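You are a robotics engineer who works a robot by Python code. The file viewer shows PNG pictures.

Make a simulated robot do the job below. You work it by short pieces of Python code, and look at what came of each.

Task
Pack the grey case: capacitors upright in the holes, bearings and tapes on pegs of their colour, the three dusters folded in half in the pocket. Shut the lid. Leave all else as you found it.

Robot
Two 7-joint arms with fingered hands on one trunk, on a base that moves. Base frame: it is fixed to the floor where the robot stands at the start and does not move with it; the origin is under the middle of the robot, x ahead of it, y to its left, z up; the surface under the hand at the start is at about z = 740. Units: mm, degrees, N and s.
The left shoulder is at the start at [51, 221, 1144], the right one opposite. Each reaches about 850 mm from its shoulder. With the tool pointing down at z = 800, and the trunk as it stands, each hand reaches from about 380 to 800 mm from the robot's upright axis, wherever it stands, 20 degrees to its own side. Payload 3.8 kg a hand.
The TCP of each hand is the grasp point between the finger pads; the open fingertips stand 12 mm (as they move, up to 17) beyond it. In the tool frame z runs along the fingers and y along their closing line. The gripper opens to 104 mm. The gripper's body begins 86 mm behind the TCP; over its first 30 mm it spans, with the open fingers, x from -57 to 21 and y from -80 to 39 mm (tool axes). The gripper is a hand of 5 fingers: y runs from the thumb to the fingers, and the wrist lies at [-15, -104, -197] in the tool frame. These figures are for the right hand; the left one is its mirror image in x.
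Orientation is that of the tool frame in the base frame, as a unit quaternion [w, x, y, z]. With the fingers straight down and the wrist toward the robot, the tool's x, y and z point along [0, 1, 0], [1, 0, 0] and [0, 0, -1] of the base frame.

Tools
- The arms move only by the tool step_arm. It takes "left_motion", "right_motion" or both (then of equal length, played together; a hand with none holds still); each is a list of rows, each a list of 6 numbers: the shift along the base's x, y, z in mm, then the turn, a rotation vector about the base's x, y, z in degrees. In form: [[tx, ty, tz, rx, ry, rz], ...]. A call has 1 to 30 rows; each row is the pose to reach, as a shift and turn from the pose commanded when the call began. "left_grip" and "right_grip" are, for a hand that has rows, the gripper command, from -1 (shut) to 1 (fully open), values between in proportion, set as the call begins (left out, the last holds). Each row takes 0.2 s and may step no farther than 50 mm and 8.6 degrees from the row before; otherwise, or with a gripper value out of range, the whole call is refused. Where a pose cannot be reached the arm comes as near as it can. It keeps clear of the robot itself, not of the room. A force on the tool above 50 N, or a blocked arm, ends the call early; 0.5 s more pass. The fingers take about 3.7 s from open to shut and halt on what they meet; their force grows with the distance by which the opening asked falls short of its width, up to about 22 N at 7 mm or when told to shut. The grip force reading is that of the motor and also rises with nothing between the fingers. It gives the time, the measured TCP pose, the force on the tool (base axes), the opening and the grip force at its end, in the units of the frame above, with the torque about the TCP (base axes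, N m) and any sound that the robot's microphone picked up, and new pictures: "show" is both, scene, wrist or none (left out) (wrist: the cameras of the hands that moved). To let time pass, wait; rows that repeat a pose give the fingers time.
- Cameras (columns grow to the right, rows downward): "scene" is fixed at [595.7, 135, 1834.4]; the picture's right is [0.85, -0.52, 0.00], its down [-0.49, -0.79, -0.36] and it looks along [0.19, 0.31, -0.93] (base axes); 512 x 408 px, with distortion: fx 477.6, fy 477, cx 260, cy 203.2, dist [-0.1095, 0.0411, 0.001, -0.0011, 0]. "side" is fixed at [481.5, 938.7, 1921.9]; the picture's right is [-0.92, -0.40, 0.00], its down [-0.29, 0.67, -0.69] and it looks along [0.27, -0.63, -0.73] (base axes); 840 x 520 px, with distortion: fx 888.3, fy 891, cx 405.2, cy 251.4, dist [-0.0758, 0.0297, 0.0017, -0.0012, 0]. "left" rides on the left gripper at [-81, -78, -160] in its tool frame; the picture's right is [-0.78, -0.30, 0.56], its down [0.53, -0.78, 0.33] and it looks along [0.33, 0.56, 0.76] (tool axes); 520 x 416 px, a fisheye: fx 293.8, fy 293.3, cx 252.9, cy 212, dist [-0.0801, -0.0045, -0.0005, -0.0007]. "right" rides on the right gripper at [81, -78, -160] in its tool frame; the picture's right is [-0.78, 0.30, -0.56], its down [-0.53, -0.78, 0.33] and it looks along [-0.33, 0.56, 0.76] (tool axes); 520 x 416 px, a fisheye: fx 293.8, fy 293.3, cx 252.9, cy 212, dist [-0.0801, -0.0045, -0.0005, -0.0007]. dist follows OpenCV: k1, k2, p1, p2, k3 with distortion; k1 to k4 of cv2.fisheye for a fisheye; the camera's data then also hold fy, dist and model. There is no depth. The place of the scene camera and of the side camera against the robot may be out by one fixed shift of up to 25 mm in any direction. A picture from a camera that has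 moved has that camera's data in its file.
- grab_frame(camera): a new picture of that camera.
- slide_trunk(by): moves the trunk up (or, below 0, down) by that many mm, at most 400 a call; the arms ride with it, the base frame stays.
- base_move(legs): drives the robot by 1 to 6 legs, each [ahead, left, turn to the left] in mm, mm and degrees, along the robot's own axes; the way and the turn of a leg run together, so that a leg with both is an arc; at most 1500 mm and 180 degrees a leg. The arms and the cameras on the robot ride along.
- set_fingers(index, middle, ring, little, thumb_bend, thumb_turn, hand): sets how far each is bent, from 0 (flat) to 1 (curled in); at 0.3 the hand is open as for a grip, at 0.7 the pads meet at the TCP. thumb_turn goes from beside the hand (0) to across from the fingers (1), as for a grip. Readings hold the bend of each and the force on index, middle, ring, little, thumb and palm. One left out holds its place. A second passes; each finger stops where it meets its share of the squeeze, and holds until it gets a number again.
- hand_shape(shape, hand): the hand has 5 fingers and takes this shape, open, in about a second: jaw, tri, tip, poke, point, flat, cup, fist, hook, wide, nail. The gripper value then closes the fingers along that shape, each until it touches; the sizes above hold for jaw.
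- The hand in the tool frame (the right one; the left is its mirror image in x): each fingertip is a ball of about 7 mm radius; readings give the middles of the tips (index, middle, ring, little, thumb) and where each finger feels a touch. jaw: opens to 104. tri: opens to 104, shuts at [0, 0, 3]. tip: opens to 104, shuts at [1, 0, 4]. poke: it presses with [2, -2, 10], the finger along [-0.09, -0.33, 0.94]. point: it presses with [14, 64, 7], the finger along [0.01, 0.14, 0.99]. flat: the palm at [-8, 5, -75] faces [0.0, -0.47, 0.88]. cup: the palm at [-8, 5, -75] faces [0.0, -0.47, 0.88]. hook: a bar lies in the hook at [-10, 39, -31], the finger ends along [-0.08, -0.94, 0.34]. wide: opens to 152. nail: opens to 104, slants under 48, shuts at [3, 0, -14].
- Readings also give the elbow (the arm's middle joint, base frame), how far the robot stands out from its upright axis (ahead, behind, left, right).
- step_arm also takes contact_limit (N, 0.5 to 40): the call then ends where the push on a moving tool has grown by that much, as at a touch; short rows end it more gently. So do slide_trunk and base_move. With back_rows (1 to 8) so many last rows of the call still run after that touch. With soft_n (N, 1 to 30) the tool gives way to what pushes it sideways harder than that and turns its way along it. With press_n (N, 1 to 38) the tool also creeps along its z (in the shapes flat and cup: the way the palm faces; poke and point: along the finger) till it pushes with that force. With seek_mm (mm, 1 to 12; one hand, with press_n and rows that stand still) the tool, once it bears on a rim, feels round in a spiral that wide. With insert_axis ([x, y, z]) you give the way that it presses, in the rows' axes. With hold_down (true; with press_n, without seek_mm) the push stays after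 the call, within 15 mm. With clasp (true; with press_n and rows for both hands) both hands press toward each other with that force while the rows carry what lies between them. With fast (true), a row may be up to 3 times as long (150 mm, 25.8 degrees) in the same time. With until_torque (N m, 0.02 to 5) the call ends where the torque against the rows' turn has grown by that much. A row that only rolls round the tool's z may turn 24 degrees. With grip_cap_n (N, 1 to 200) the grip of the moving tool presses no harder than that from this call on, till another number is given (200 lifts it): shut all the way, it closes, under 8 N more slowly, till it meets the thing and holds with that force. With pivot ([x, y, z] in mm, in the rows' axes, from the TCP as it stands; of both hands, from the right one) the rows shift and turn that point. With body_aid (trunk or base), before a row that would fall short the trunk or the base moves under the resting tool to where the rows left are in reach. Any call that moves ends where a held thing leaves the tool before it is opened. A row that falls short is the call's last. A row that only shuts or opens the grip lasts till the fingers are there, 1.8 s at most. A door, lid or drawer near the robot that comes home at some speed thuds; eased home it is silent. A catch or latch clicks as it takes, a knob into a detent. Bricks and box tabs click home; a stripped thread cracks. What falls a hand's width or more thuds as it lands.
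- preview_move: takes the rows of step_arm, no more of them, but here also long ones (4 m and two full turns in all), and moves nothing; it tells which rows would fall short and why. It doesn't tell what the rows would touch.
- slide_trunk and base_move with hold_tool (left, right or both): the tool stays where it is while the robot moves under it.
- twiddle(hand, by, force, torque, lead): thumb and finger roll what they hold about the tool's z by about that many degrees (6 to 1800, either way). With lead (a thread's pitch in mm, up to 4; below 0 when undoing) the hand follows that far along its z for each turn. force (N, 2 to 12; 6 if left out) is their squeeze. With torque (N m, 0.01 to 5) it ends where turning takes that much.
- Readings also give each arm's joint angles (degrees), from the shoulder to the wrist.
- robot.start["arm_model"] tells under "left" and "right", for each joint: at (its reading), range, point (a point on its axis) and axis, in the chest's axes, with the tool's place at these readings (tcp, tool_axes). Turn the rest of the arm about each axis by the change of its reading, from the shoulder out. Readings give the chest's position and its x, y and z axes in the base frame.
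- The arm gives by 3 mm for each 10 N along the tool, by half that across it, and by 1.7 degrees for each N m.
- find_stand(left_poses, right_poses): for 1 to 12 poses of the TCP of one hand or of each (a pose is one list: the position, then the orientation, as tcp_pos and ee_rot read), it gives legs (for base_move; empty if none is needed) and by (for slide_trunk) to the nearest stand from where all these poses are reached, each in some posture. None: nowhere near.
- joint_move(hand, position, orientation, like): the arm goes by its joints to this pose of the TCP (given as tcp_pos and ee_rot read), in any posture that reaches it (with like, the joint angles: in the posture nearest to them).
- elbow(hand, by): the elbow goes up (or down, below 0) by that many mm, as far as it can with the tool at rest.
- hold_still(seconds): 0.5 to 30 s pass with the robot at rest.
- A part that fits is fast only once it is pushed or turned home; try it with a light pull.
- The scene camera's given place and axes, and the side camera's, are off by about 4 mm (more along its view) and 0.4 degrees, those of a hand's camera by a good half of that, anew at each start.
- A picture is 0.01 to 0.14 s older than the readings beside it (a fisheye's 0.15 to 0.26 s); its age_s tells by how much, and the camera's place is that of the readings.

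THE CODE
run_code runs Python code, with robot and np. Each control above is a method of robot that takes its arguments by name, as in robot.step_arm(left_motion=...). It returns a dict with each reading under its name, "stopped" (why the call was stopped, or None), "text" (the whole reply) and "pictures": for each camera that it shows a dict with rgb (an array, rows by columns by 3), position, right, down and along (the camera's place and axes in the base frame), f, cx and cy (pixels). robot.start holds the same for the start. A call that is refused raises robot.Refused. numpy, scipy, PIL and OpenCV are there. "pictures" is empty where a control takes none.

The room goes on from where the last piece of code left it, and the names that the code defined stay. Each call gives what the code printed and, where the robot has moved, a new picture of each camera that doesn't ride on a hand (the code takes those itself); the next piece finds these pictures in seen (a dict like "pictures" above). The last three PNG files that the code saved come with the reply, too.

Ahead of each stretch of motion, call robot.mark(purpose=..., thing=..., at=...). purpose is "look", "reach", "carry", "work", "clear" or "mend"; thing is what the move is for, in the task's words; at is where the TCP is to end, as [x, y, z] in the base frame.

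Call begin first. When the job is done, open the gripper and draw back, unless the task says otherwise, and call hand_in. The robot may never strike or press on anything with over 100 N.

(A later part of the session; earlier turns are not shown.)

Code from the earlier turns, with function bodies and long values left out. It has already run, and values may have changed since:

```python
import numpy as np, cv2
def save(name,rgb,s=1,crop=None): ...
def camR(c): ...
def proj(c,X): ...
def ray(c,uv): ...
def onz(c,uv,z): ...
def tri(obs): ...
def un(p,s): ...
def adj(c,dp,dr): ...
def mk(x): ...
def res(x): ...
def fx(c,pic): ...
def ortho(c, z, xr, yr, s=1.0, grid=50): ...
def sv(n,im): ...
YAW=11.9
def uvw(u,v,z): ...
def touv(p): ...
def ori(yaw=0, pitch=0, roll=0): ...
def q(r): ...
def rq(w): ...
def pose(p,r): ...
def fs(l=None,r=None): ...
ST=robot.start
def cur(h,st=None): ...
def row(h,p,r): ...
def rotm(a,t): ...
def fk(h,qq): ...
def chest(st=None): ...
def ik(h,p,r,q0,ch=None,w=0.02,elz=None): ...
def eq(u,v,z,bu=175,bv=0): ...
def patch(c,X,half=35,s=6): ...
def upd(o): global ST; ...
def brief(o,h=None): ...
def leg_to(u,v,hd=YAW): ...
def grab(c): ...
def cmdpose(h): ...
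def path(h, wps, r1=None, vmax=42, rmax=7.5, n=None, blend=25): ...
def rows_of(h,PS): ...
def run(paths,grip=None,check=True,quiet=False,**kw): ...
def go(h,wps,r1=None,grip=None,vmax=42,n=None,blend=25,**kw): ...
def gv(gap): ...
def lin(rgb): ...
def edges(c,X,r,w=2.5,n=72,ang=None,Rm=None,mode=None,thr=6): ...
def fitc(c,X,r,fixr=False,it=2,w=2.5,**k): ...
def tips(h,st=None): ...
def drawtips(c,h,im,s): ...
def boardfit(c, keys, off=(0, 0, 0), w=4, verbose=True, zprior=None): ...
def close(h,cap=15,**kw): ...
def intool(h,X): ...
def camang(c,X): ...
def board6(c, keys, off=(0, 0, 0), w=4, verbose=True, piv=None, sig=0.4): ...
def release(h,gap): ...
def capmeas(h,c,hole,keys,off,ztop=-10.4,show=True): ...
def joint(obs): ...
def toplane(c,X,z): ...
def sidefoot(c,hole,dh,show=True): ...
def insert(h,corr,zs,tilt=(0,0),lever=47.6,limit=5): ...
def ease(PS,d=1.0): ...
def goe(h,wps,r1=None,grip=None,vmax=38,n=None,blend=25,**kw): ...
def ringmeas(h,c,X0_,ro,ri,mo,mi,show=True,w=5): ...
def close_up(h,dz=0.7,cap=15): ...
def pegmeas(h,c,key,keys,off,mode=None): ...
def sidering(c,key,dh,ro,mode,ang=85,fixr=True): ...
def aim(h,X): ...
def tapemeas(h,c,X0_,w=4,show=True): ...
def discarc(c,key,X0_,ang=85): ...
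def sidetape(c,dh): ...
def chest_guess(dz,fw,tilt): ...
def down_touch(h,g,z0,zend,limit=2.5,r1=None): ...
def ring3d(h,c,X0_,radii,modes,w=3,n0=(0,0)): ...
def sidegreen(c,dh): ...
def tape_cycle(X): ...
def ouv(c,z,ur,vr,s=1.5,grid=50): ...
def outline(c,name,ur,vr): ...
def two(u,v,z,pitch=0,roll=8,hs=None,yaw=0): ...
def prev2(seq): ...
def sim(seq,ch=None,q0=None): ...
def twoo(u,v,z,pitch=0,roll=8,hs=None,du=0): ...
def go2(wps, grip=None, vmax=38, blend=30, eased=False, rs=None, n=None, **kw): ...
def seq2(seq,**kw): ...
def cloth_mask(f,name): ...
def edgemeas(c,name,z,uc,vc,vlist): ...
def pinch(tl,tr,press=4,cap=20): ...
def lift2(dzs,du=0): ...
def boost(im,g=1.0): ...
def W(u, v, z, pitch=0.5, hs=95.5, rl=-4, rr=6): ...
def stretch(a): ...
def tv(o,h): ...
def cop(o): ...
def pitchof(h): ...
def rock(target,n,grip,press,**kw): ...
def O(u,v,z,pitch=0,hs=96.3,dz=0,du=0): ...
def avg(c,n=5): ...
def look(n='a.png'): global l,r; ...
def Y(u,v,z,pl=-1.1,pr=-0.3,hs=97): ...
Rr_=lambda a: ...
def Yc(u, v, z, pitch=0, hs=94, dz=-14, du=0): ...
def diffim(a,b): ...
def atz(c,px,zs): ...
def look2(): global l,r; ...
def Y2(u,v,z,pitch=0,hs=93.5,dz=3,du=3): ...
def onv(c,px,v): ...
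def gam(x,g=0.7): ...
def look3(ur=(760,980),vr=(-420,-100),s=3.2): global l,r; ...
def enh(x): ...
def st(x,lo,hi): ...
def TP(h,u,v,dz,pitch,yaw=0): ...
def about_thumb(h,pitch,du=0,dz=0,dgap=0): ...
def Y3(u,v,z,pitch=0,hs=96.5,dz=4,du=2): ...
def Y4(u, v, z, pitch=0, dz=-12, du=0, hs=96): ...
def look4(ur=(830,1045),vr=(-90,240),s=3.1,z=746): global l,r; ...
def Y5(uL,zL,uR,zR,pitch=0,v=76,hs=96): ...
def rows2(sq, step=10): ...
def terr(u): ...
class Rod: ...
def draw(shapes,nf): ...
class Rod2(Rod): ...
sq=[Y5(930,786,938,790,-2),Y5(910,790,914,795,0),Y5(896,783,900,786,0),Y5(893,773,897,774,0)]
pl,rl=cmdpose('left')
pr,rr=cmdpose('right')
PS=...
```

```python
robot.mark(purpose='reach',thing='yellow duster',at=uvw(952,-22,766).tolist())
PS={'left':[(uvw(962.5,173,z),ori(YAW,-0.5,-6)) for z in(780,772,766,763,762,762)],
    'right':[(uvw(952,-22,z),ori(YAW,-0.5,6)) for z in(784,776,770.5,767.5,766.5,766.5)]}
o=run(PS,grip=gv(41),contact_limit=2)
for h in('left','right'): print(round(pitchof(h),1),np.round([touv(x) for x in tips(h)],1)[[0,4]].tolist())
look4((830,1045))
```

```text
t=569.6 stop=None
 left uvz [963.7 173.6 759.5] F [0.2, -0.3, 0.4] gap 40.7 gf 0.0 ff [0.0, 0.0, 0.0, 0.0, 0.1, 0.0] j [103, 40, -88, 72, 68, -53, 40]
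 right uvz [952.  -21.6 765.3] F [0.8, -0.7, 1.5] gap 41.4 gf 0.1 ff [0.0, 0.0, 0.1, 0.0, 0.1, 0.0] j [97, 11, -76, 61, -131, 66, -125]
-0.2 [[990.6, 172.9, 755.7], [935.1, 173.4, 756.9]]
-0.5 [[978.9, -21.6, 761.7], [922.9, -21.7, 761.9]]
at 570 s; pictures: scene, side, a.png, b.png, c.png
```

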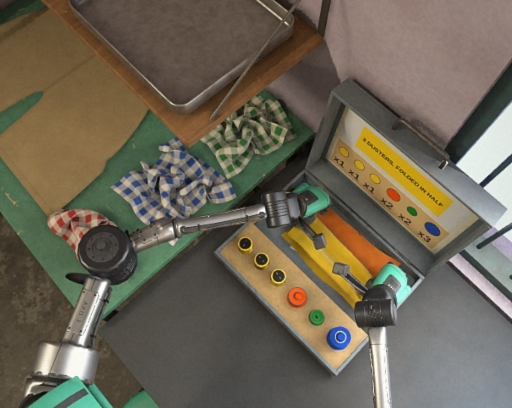

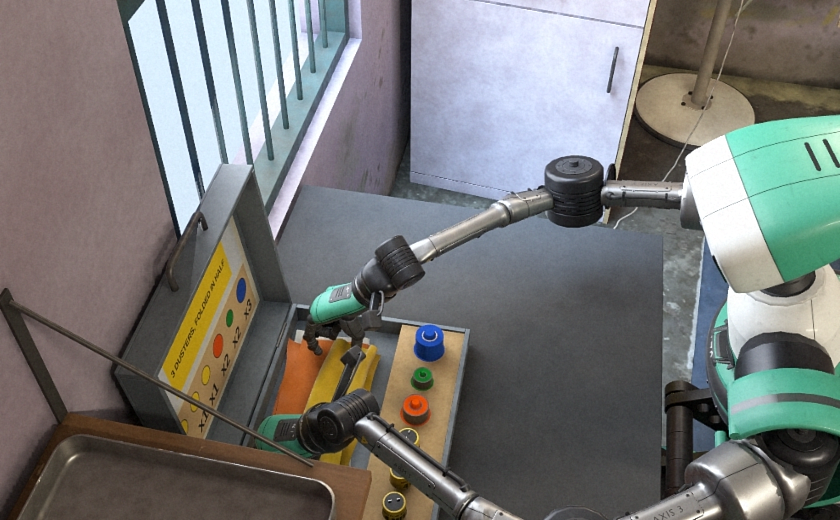

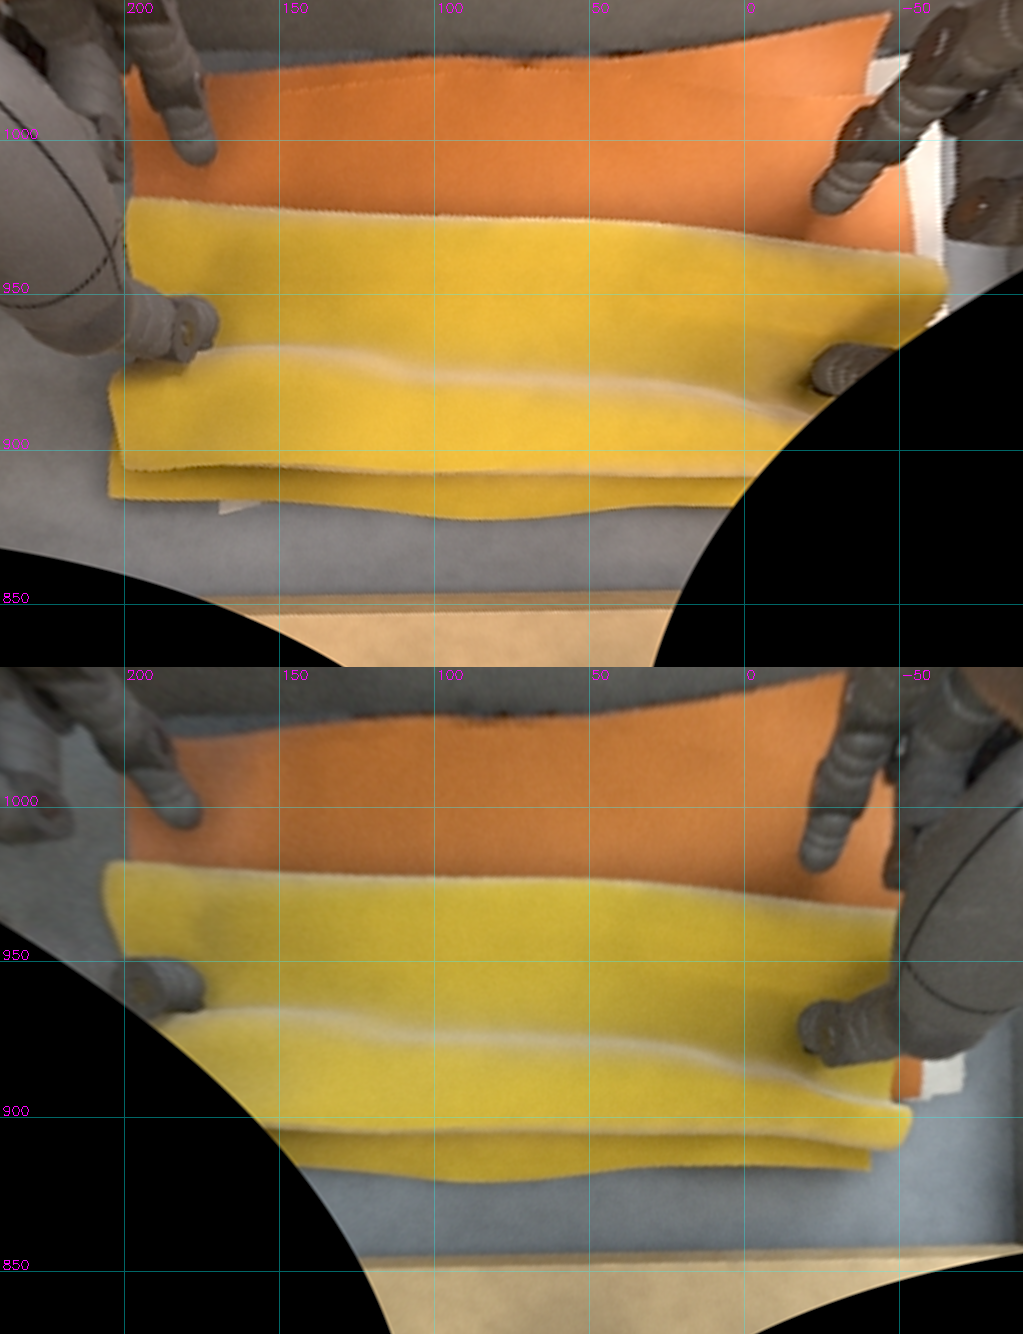

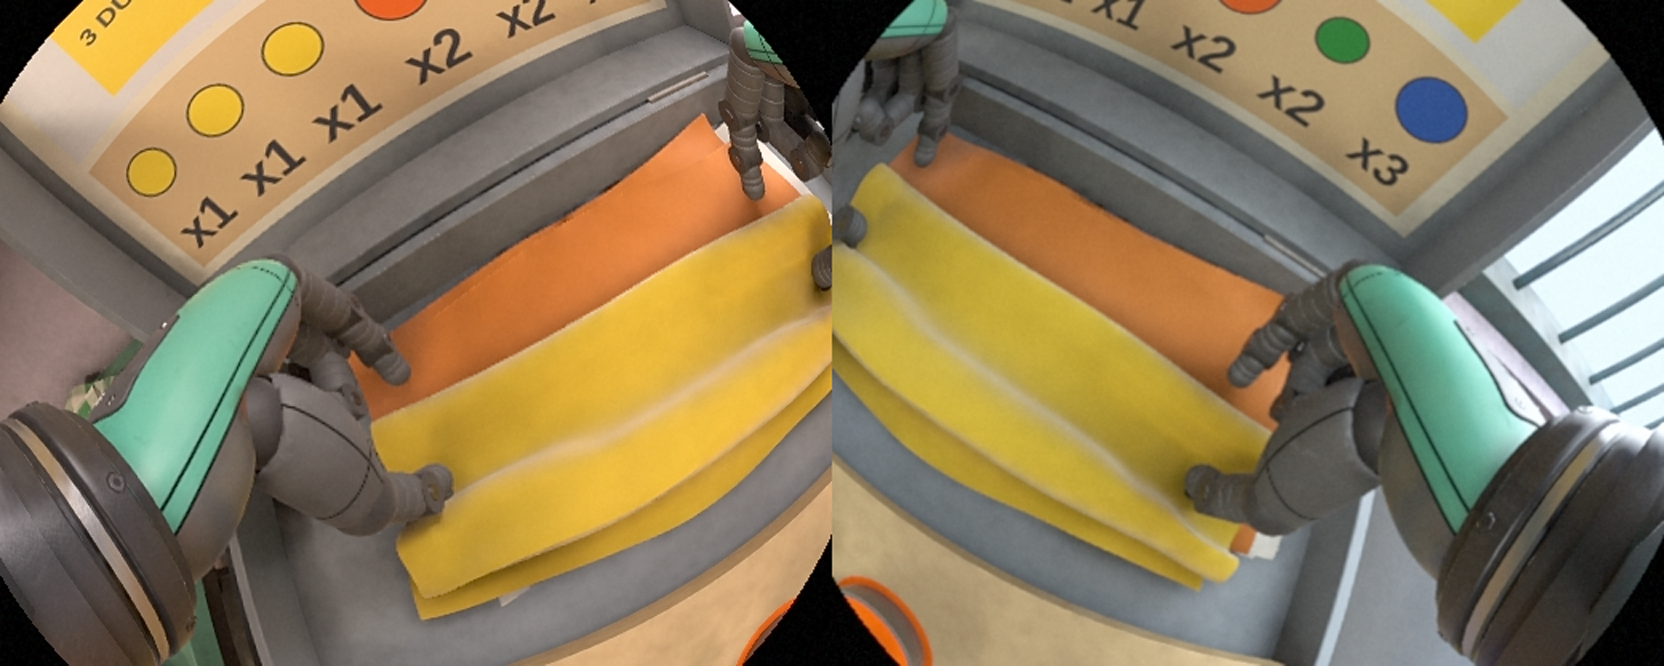

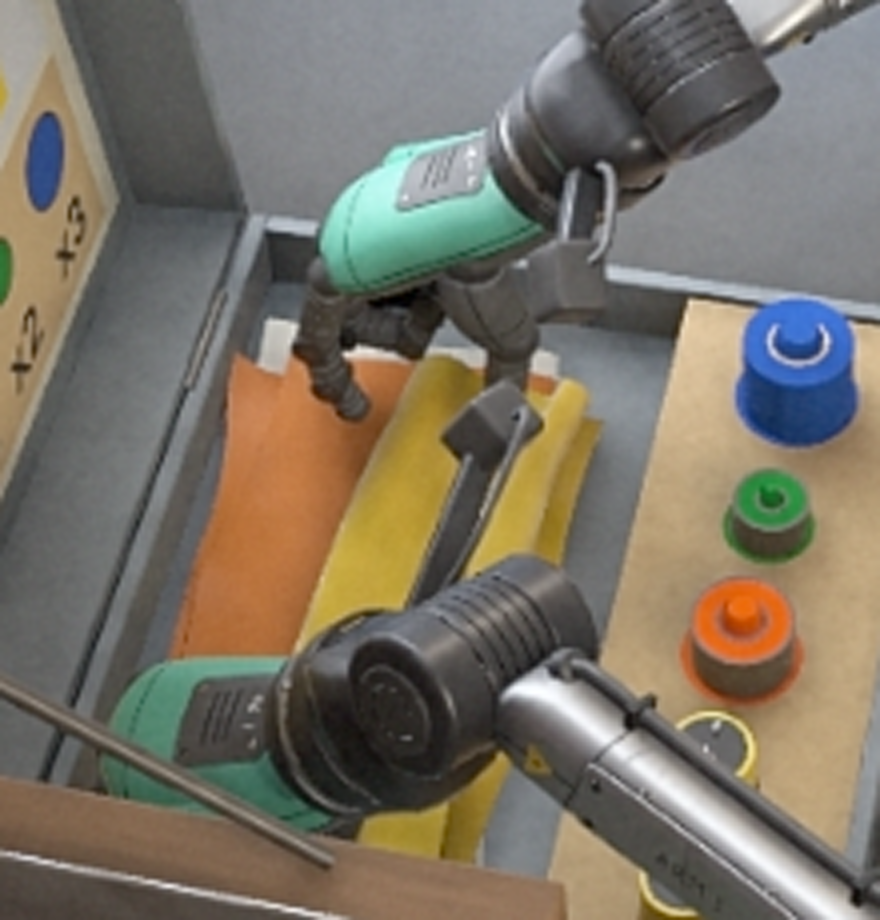

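```python
pl,rl=cmdpose('left');pr,rr=cmdpose('right')
PS={'left':[(pl+uvw(0,0,dz),rl) for dz in(1,2,2.3,2.3,2.3)],
    'right':[(pr+uvw(du,0,dz),rr) for du,dz in((0,6),(2,11),(6,10),(7,5),(7,1.5))]}
o=run(PS,grip={'left':None,'right':gv(28)})
for h in('left','right'): print(round(pitchof(h),1),np.round([touv(x) for x in tips(h)],1)[[0,4]].tolist())
pl,rl=cmdpose('left');pr,rr=cmdpose('right')
PS={'left':[(pl+uvw(min(2.9*k,20),0,0),rl) for k in range(1,10)],'right':[(pr+uvw(min(2.9*k,14),0,0),rr) for k in range(1,10)]}
o=run(PS,grip=-1,grip_cap_n=11)
for h in('left','right'): print(round(pitchof(h),1),np.round([touv(x) for x in tips(h)],1)[[0,4]].tolist())
look4((830,1045))
```

```text
t=571.1 stop=None
 left uvz [963.5 174.1 760.8] F [0.4, -0.3, -0.8] gap 41.4 gf 0.1 ff [0.0, 0.1, 0.0, 0.0, 0.0, 0.1] j [103, 41, -88, 72, 68, -54, 40]
 right uvz [959.5 -21.5 766. ] F [0.1, -0.7, 0.6] gap 26.2 gf 0.0 ff [0.0, 0.1, 0.0, 0.0, 0.1, 0.0] j [97, 10, -76, 58, -130, 65, -127]
-0.2 [[990.4, 173.4, 757.0], [935.6, 173.7, 758.0]]
-0.5 [[980.5, -20.2, 761.3], [937.3, -21.4, 763.1]]
t=573.3 stop=None
 left uvz [983.4 172.9 761. ] F [-0.5, -0.5, 0.3] gap 0.0 gf 3.7 ff [0.0, 0.1, 0.1, 0.1, 0.0, 0.0] j [102, 36, -87, 64, 70, -53, 36]
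 right uvz [973.  -21.2 766.9] F [0.4, -0.4, 0.9] gap 0.0 gf 10.7 ff [0.1, 0.0, 0.0, 0.1, 0.0, 0.1] j [98, 7, -76, 52, -129, 63, -130]
-0.2 [[987.2, 170.2, 757.1], [972.1, 172.6, 757.2]]
-0.5 [[977.6, -20.0, 761.9], [963.6, -20.5, 762.8]]
at 574 s; pictures: scene, side, a.png, b.png, c.png
```

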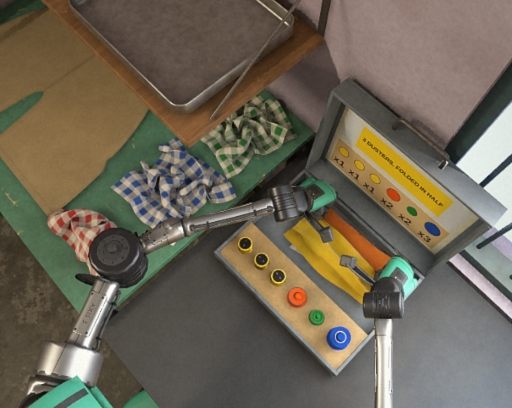

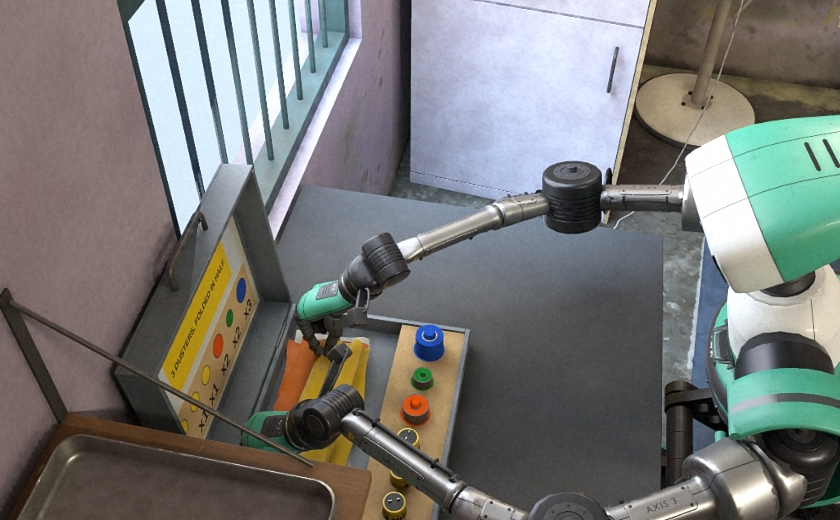

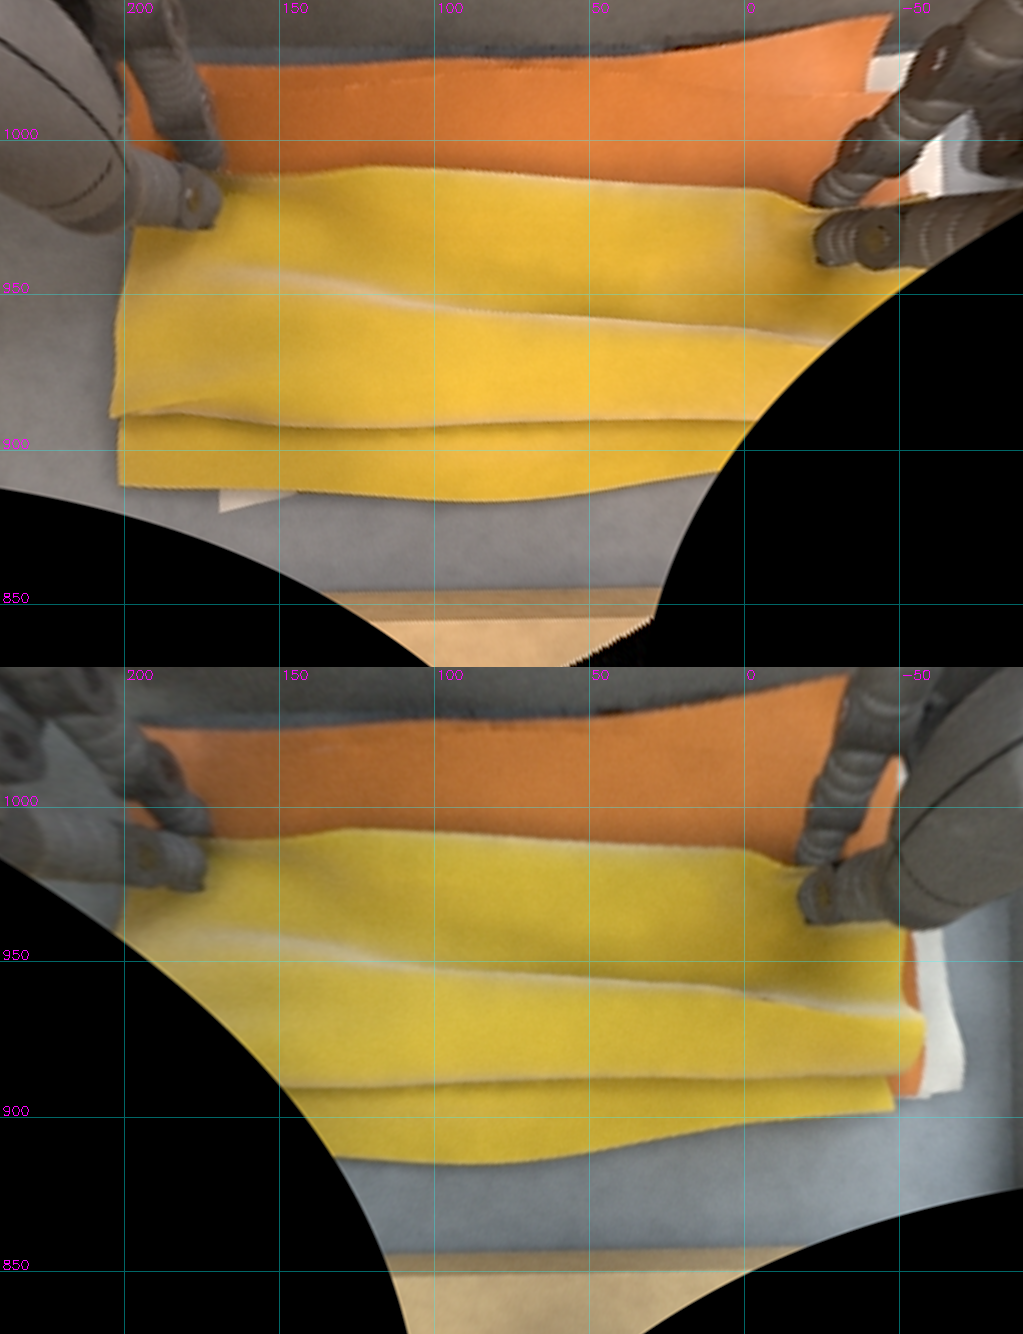

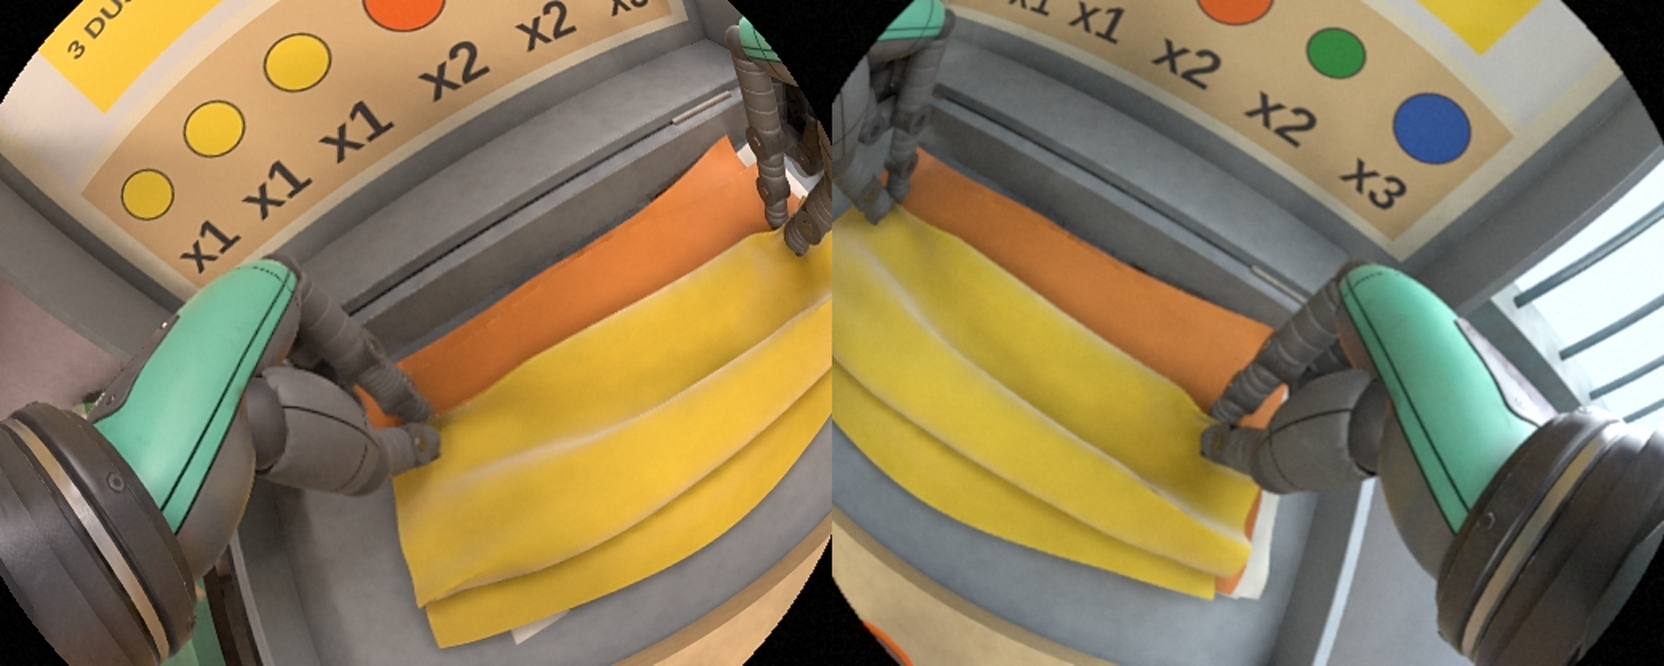

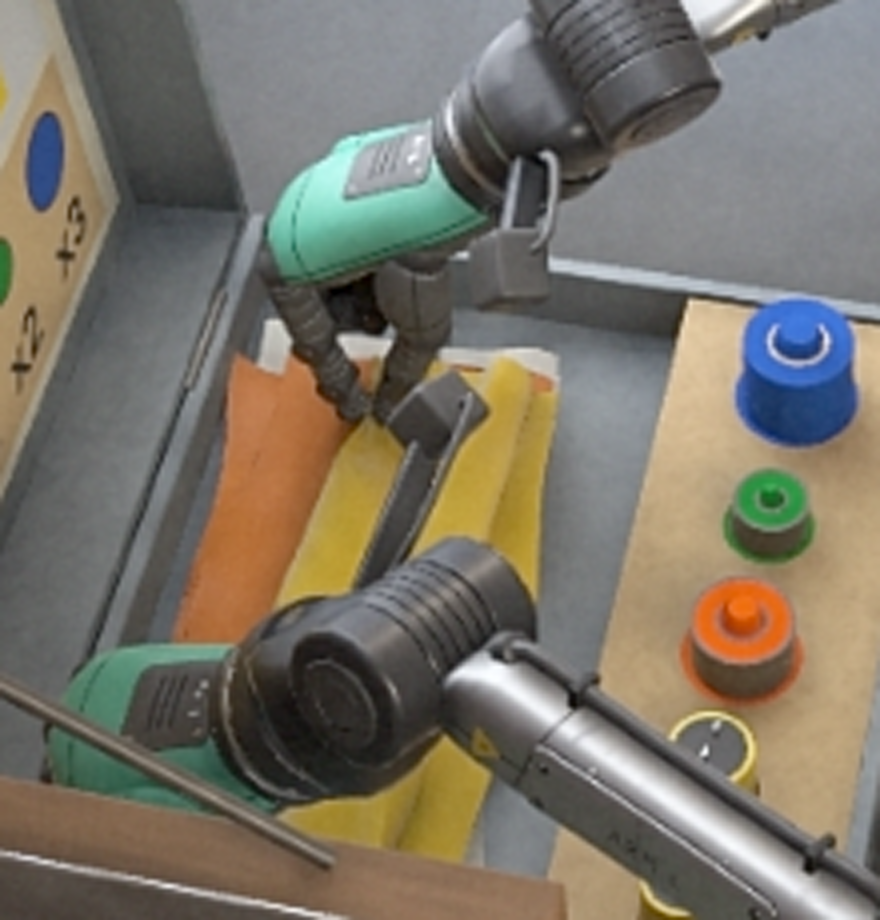

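```python
robot.mark(purpose='mend',thing='yellow duster',at=uvw(962,-21,797).tolist())
pl,rl=cmdpose('left');pr,rr=cmdpose('right')
PS={'left':[(pl+uvw(du,-0.04*dz,dz),rl) for du,dz in((0,0),(0,2),(-1,6),(-3,11),(-6,17),(-10,24),(-14,31))],
    'right':[(pr+uvw(du,0,dz),rr) for du,dz in((0,0),(0,2),(0,6),(-1,11),(-3,17),(-5,24),(-8,30))]}
o=run(PS)
for h in('left','right'): print(round(pitchof(h),1),np.round([touv(x) for x in tips(h)],1)[[0,4]].tolist())
look4((830,1045))
```

```text
t=576.3 stop=None
 left uvz [969.3 172.3 792. ] F [0.6, -0.3, -0.8] gap 0.0 gf 11.1 ff [0.0, 0.1, 0.1, 0.1, 0.1, 0.0] j [105, 39, -85, 70, 70, -57, 38]
 right uvz [965.3 -22.  796.2] F [0.4, -0.5, 0.2] gap 0.0 gf 10.9 ff [0.0, 0.1, 0.1, 0.1, 0.0, 0.0] j [100, 9, -75, 56, -128, 67, -129]
-0.5 [[973.1, 169.1, 788.7], [960.3, 172.0, 788.6]]
-0.5 [[969.9, -20.8, 791.2], [955.9, -21.3, 792.1]]
at 582 s; pictures: scene, side, a.png, b.png, c.png
```

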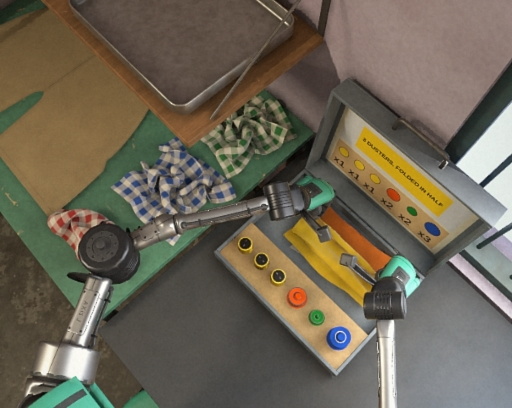

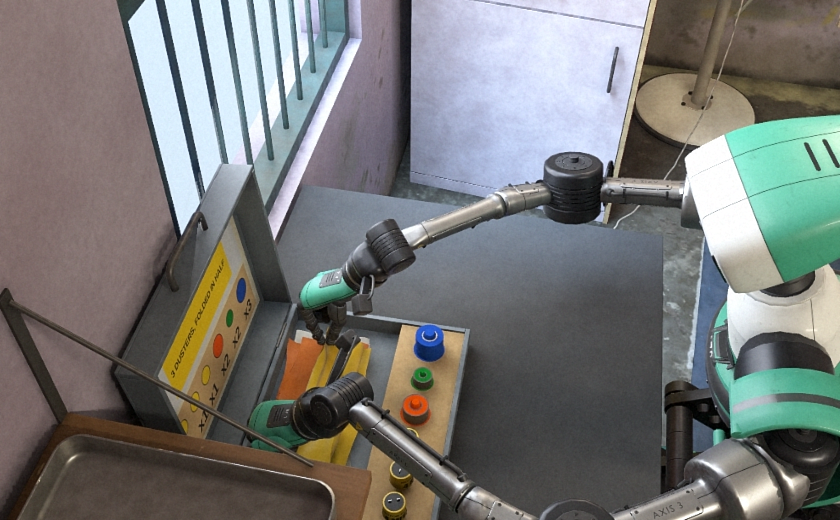

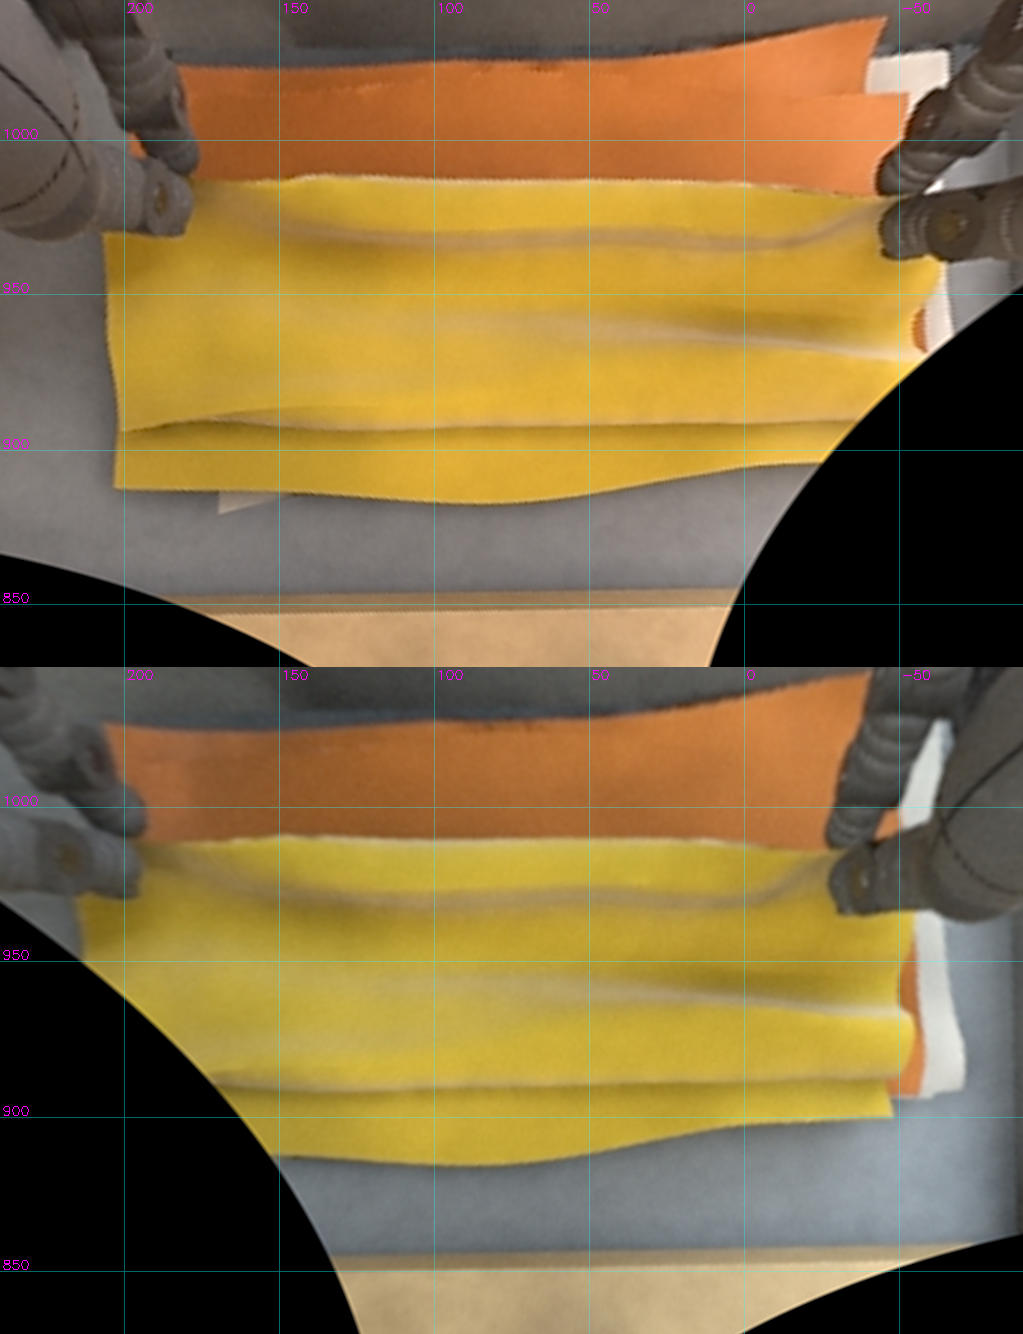

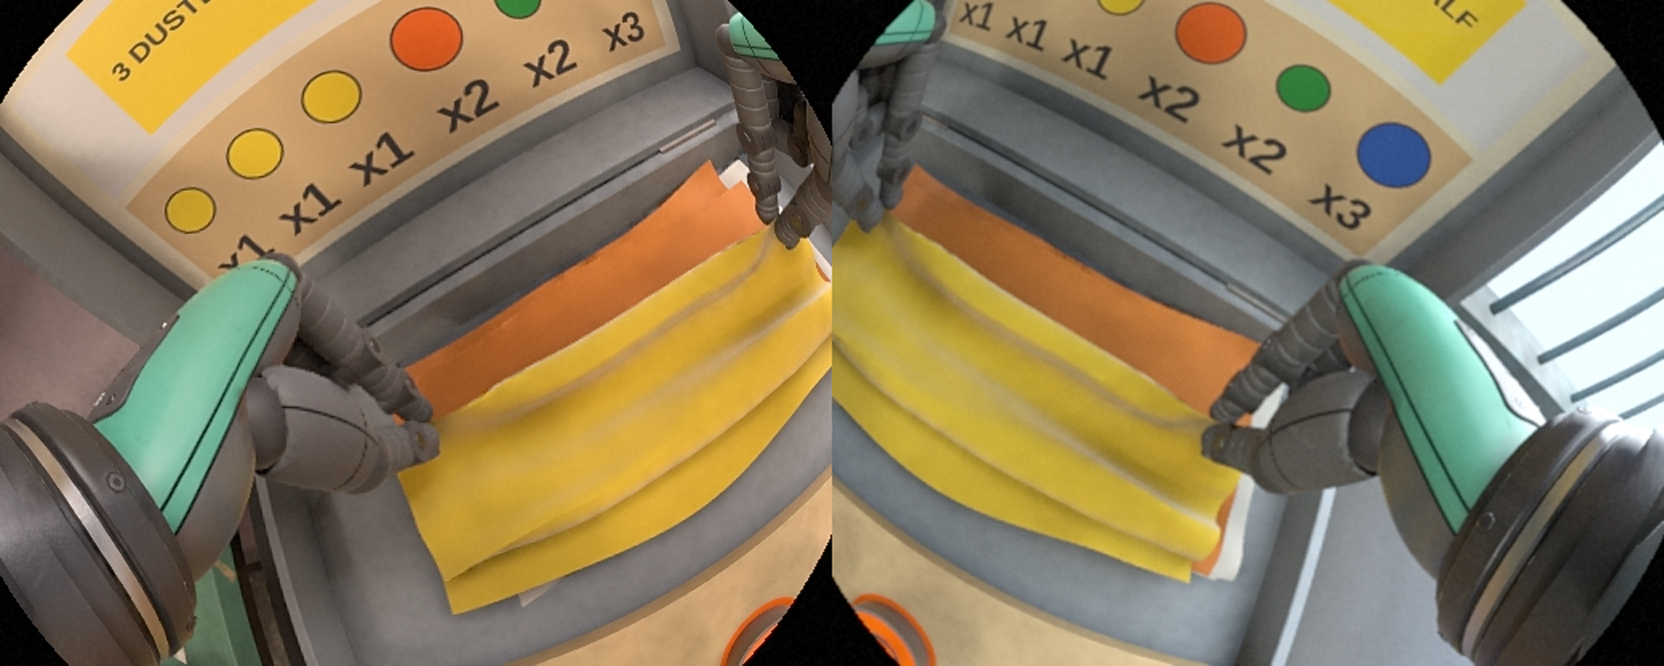

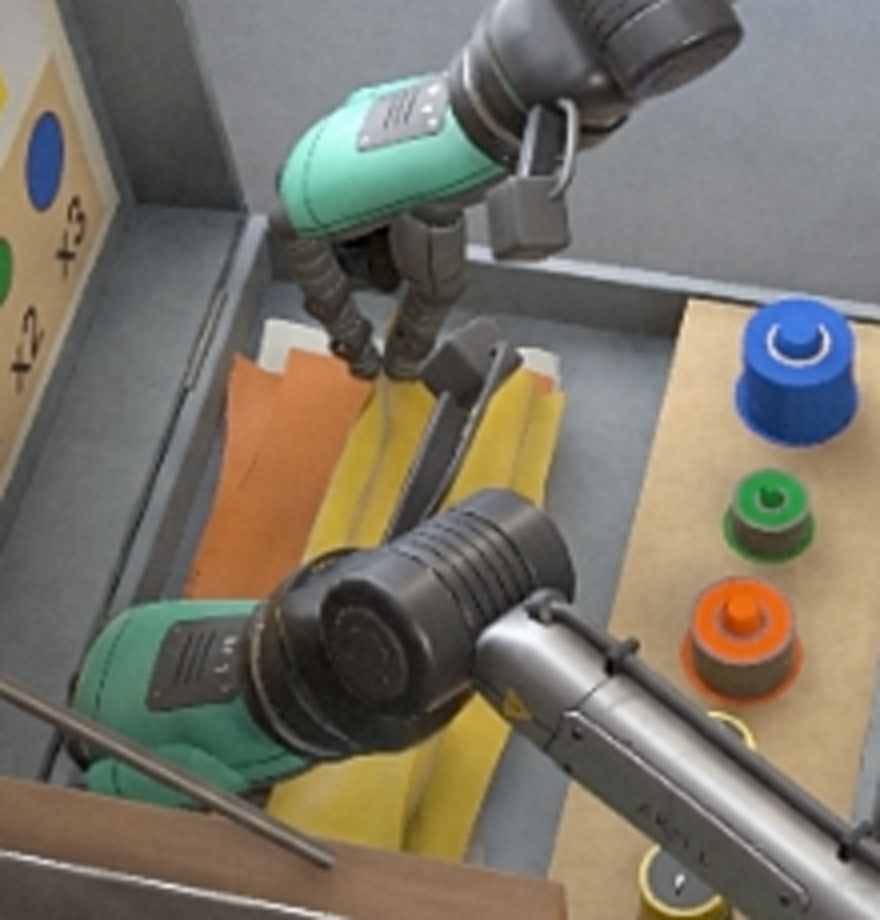

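```python
look4()
brief(ST)
for h in('left','right'):
    print(h,np.round(touv(cmdpose(h)[0]),1),pitchof(h))
    print(np.round([touv(t) for t in tips(h)],1))
```

```text
t=576.3 stop=None
 left uvz [969.3 172.3 792. ] F [0.6, -0.3, -0.8] gap 0.0 gf 11.1 ff [0.0, 0.1, 0.1, 0.1, 0.1, 0.0] j [105, 39, -85, 70, 70, -57, 38]
 right uvz [965.3 -22.  796.2] F [0.4, -0.5, 0.2] gap 0.0 gf 10.9 ff [0.0, 0.1, 0.1, 0.1, 0.0, 0.0] j [100, 9, -75, 56, -128, 67, -129]
left [968.5 171.8 795.3] -0.4703462063595433
[[973.1 169.1 788.7]
 [967.4 187.3 849.4]
 [965.2 204.2 854.2]
 [964.6 216.9 858.2]
 [960.3 172.  788.6]]
right [965. -22. 798.] -0.49901017177227863
[[969.9 -20.8 791.2]
 [963.9 -37.5 854.1]
 [961.4 -55.2 858.7]
 [961.  -66.8 863. ]
 [955.9 -21.3 792.1]]
at 590 s; pictures: a.png, b.png, c.png
```

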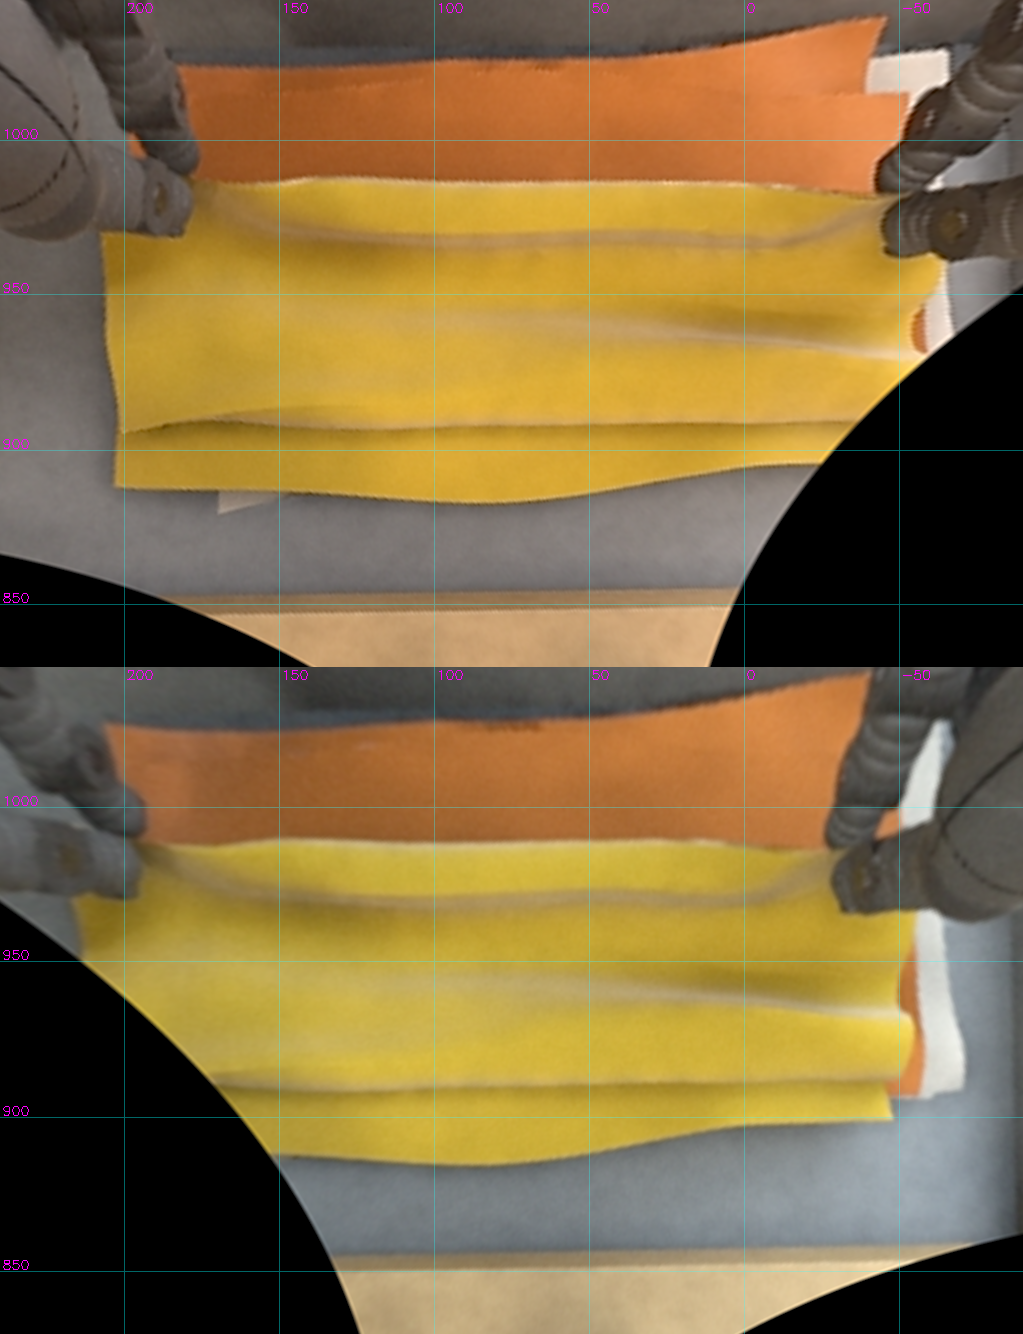

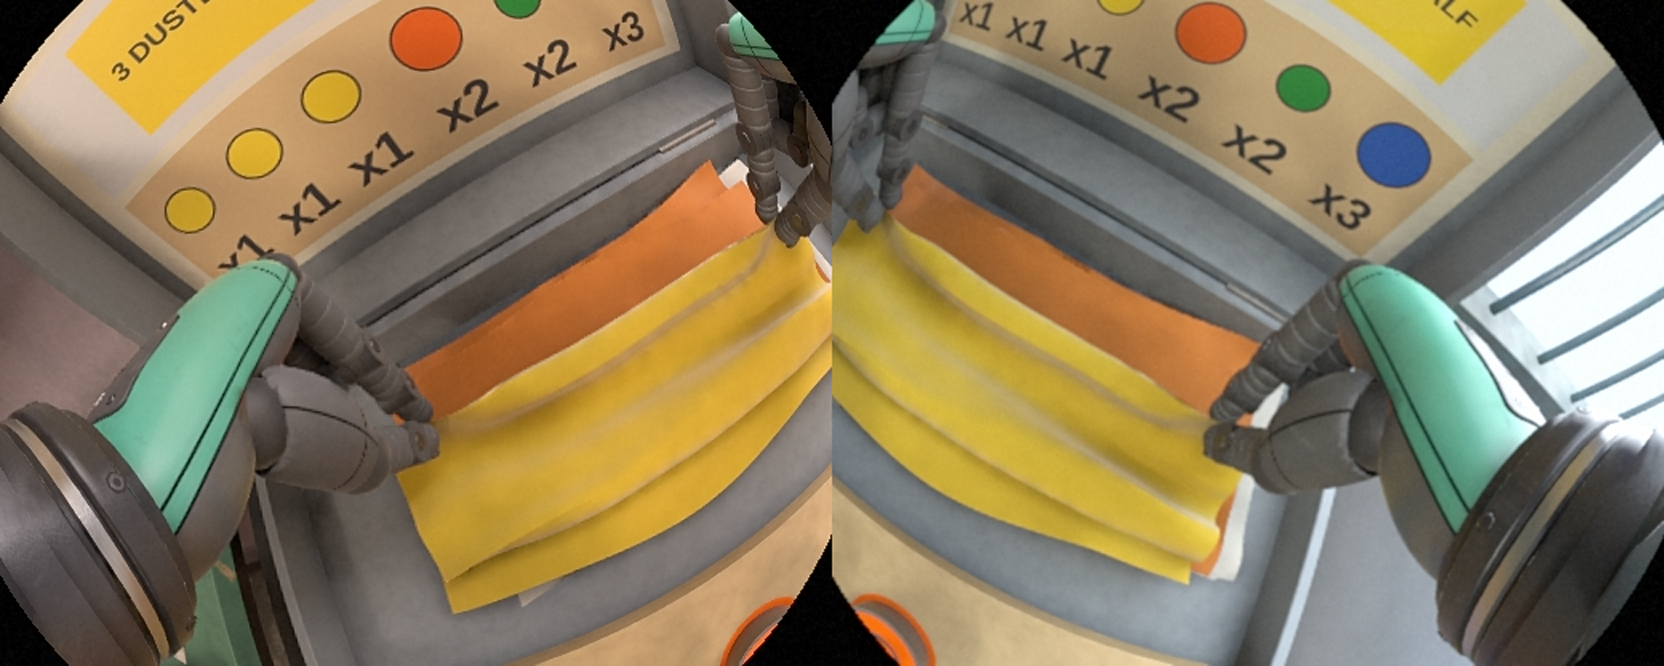

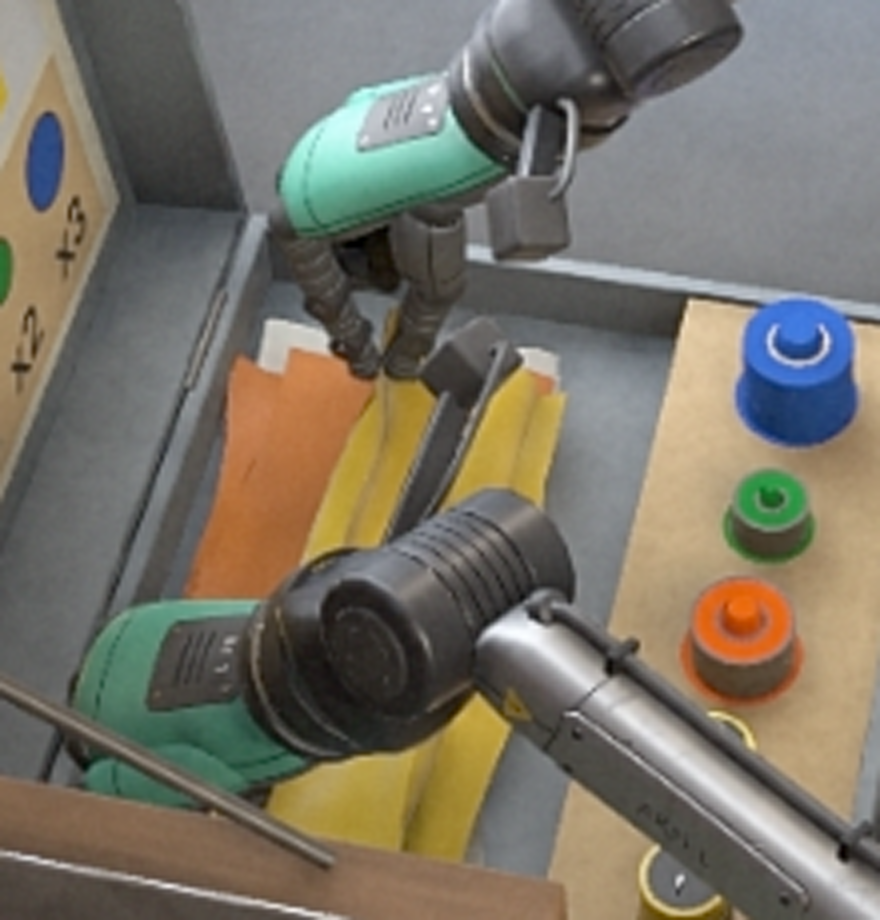

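```python
def Y6(uL,zL,uR,zR,pitch=-0.5,v=75,hs=96.0):
    # pinch points (tool y=-2.5, z=+4) in each arm's told frame
    out={}
    for h,s,u,z in(('left',1,uL,zL),('right',-1,uR,zR)):
        rr=ori(YAW,pitch,-6*s);out[h]=(uvw(u,v+s*hs,z)-rr.apply([1.0*-s,-2.5,4]),rr)
    return out
for h in('left','right'):
    p,rr=cmdpose(h);s=1 if h=='left' else -1
    print(h,np.round(touv(p+rr.apply([-s,-2.5,4])),1))
sq=[Y6(945,832,943,836),Y6(915,872,916,876),Y6(890,908,893,912)]
for s_ in sq: print([np.round(touv(s_[h][0]),1) for h in s_])
prev2(sq)
```

```text
left [966.  170.3 791.4]
right [962.5 -20.6 794.1]
[array([947.5, 172.4, 835.9]), array([945.5, -22.4, 839.9])]
[array([917.5, 172.4, 875.9]), array([918.5, -22.4, 879.9])]
[array([892.5, 172.4, 911.9]), array([895.5, -22.4, 915.9])]
['every row is in reach']
at 593 s; pictures: scene, side
```

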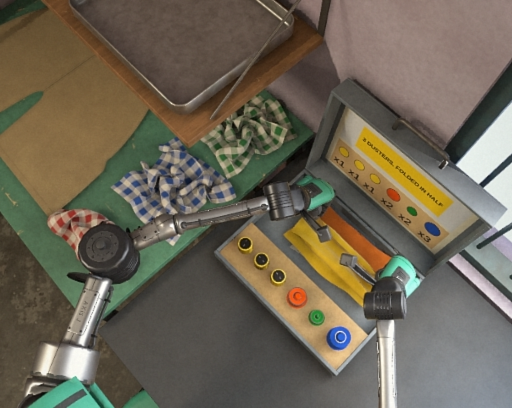

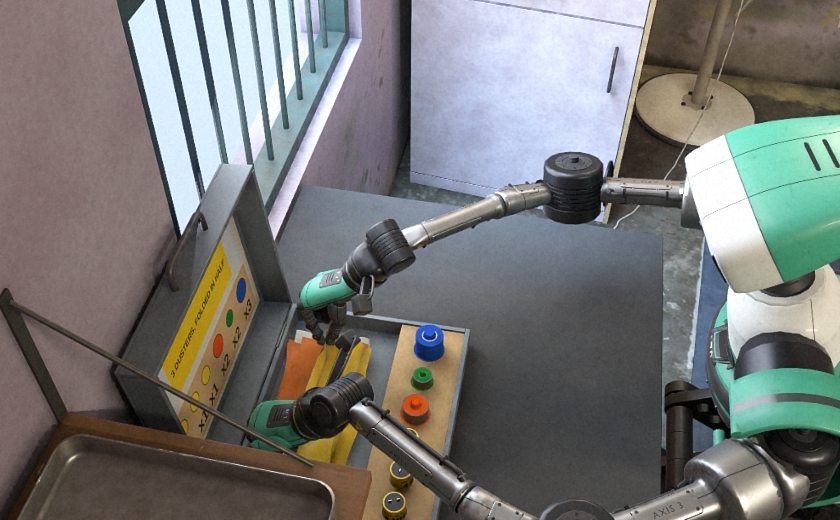

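```python
def Y6(uL,zL,uR,zR,pitch=-0.5,v=75,hs=95.0):
    out={}
    for h,s,u,z in(('left',1,uL,zL),('right',-1,uR,zR)):
        rr=ori(YAW,pitch,-6*s);out[h]=(uvw(u,v+s*hs,z)-rr.apply([1.0*-s,-2.5,4]),rr)
    return out
sq=[Y6(945,832,943,836),Y6(915,872,916,876),Y6(890,908,893,912)]
robot.mark(purpose='work',thing='yellow duster',at=[float(x) for x in sq[-1]['left'][0]])
o=seq2(sq,vmax=14,eased=True)
robot.hold_still(0.7)
look4()
```

```text
t=596.7 stop=None
 left uvz [893.7 171.6 908.6] F [0.6, -0.6, -0.8] gap 0.0 gf 11.5 ff [0.0, 0.0, 0.0, 0.0, 0.0, 0.0] j [115, 51, -81, 91, 74, -72, 44]
 right uvz [895.8 -21.1 913.7] F [0.2, -1.0, 0.3] gap 0.0 gf 11.1 ff [0.0, 0.0, 0.1, 0.0, 0.1, 0.0] j [108, 16, -70, 78, -124, 85, -122]
 elbows [ 531.5  393.8 1026.2] [ 611.  -310.8 1004.2]
Traceback (most recent call last):
  File "code214", line 9, in <module>
    robot.hold_still(0.7)
    ~~~~~~~~~~~~~~~~^^^^^
TypeError: Robot.__getattr__.<locals>.call() takes 0 positional arguments but 1 was given
at 597 s; pictures: scene, side
```

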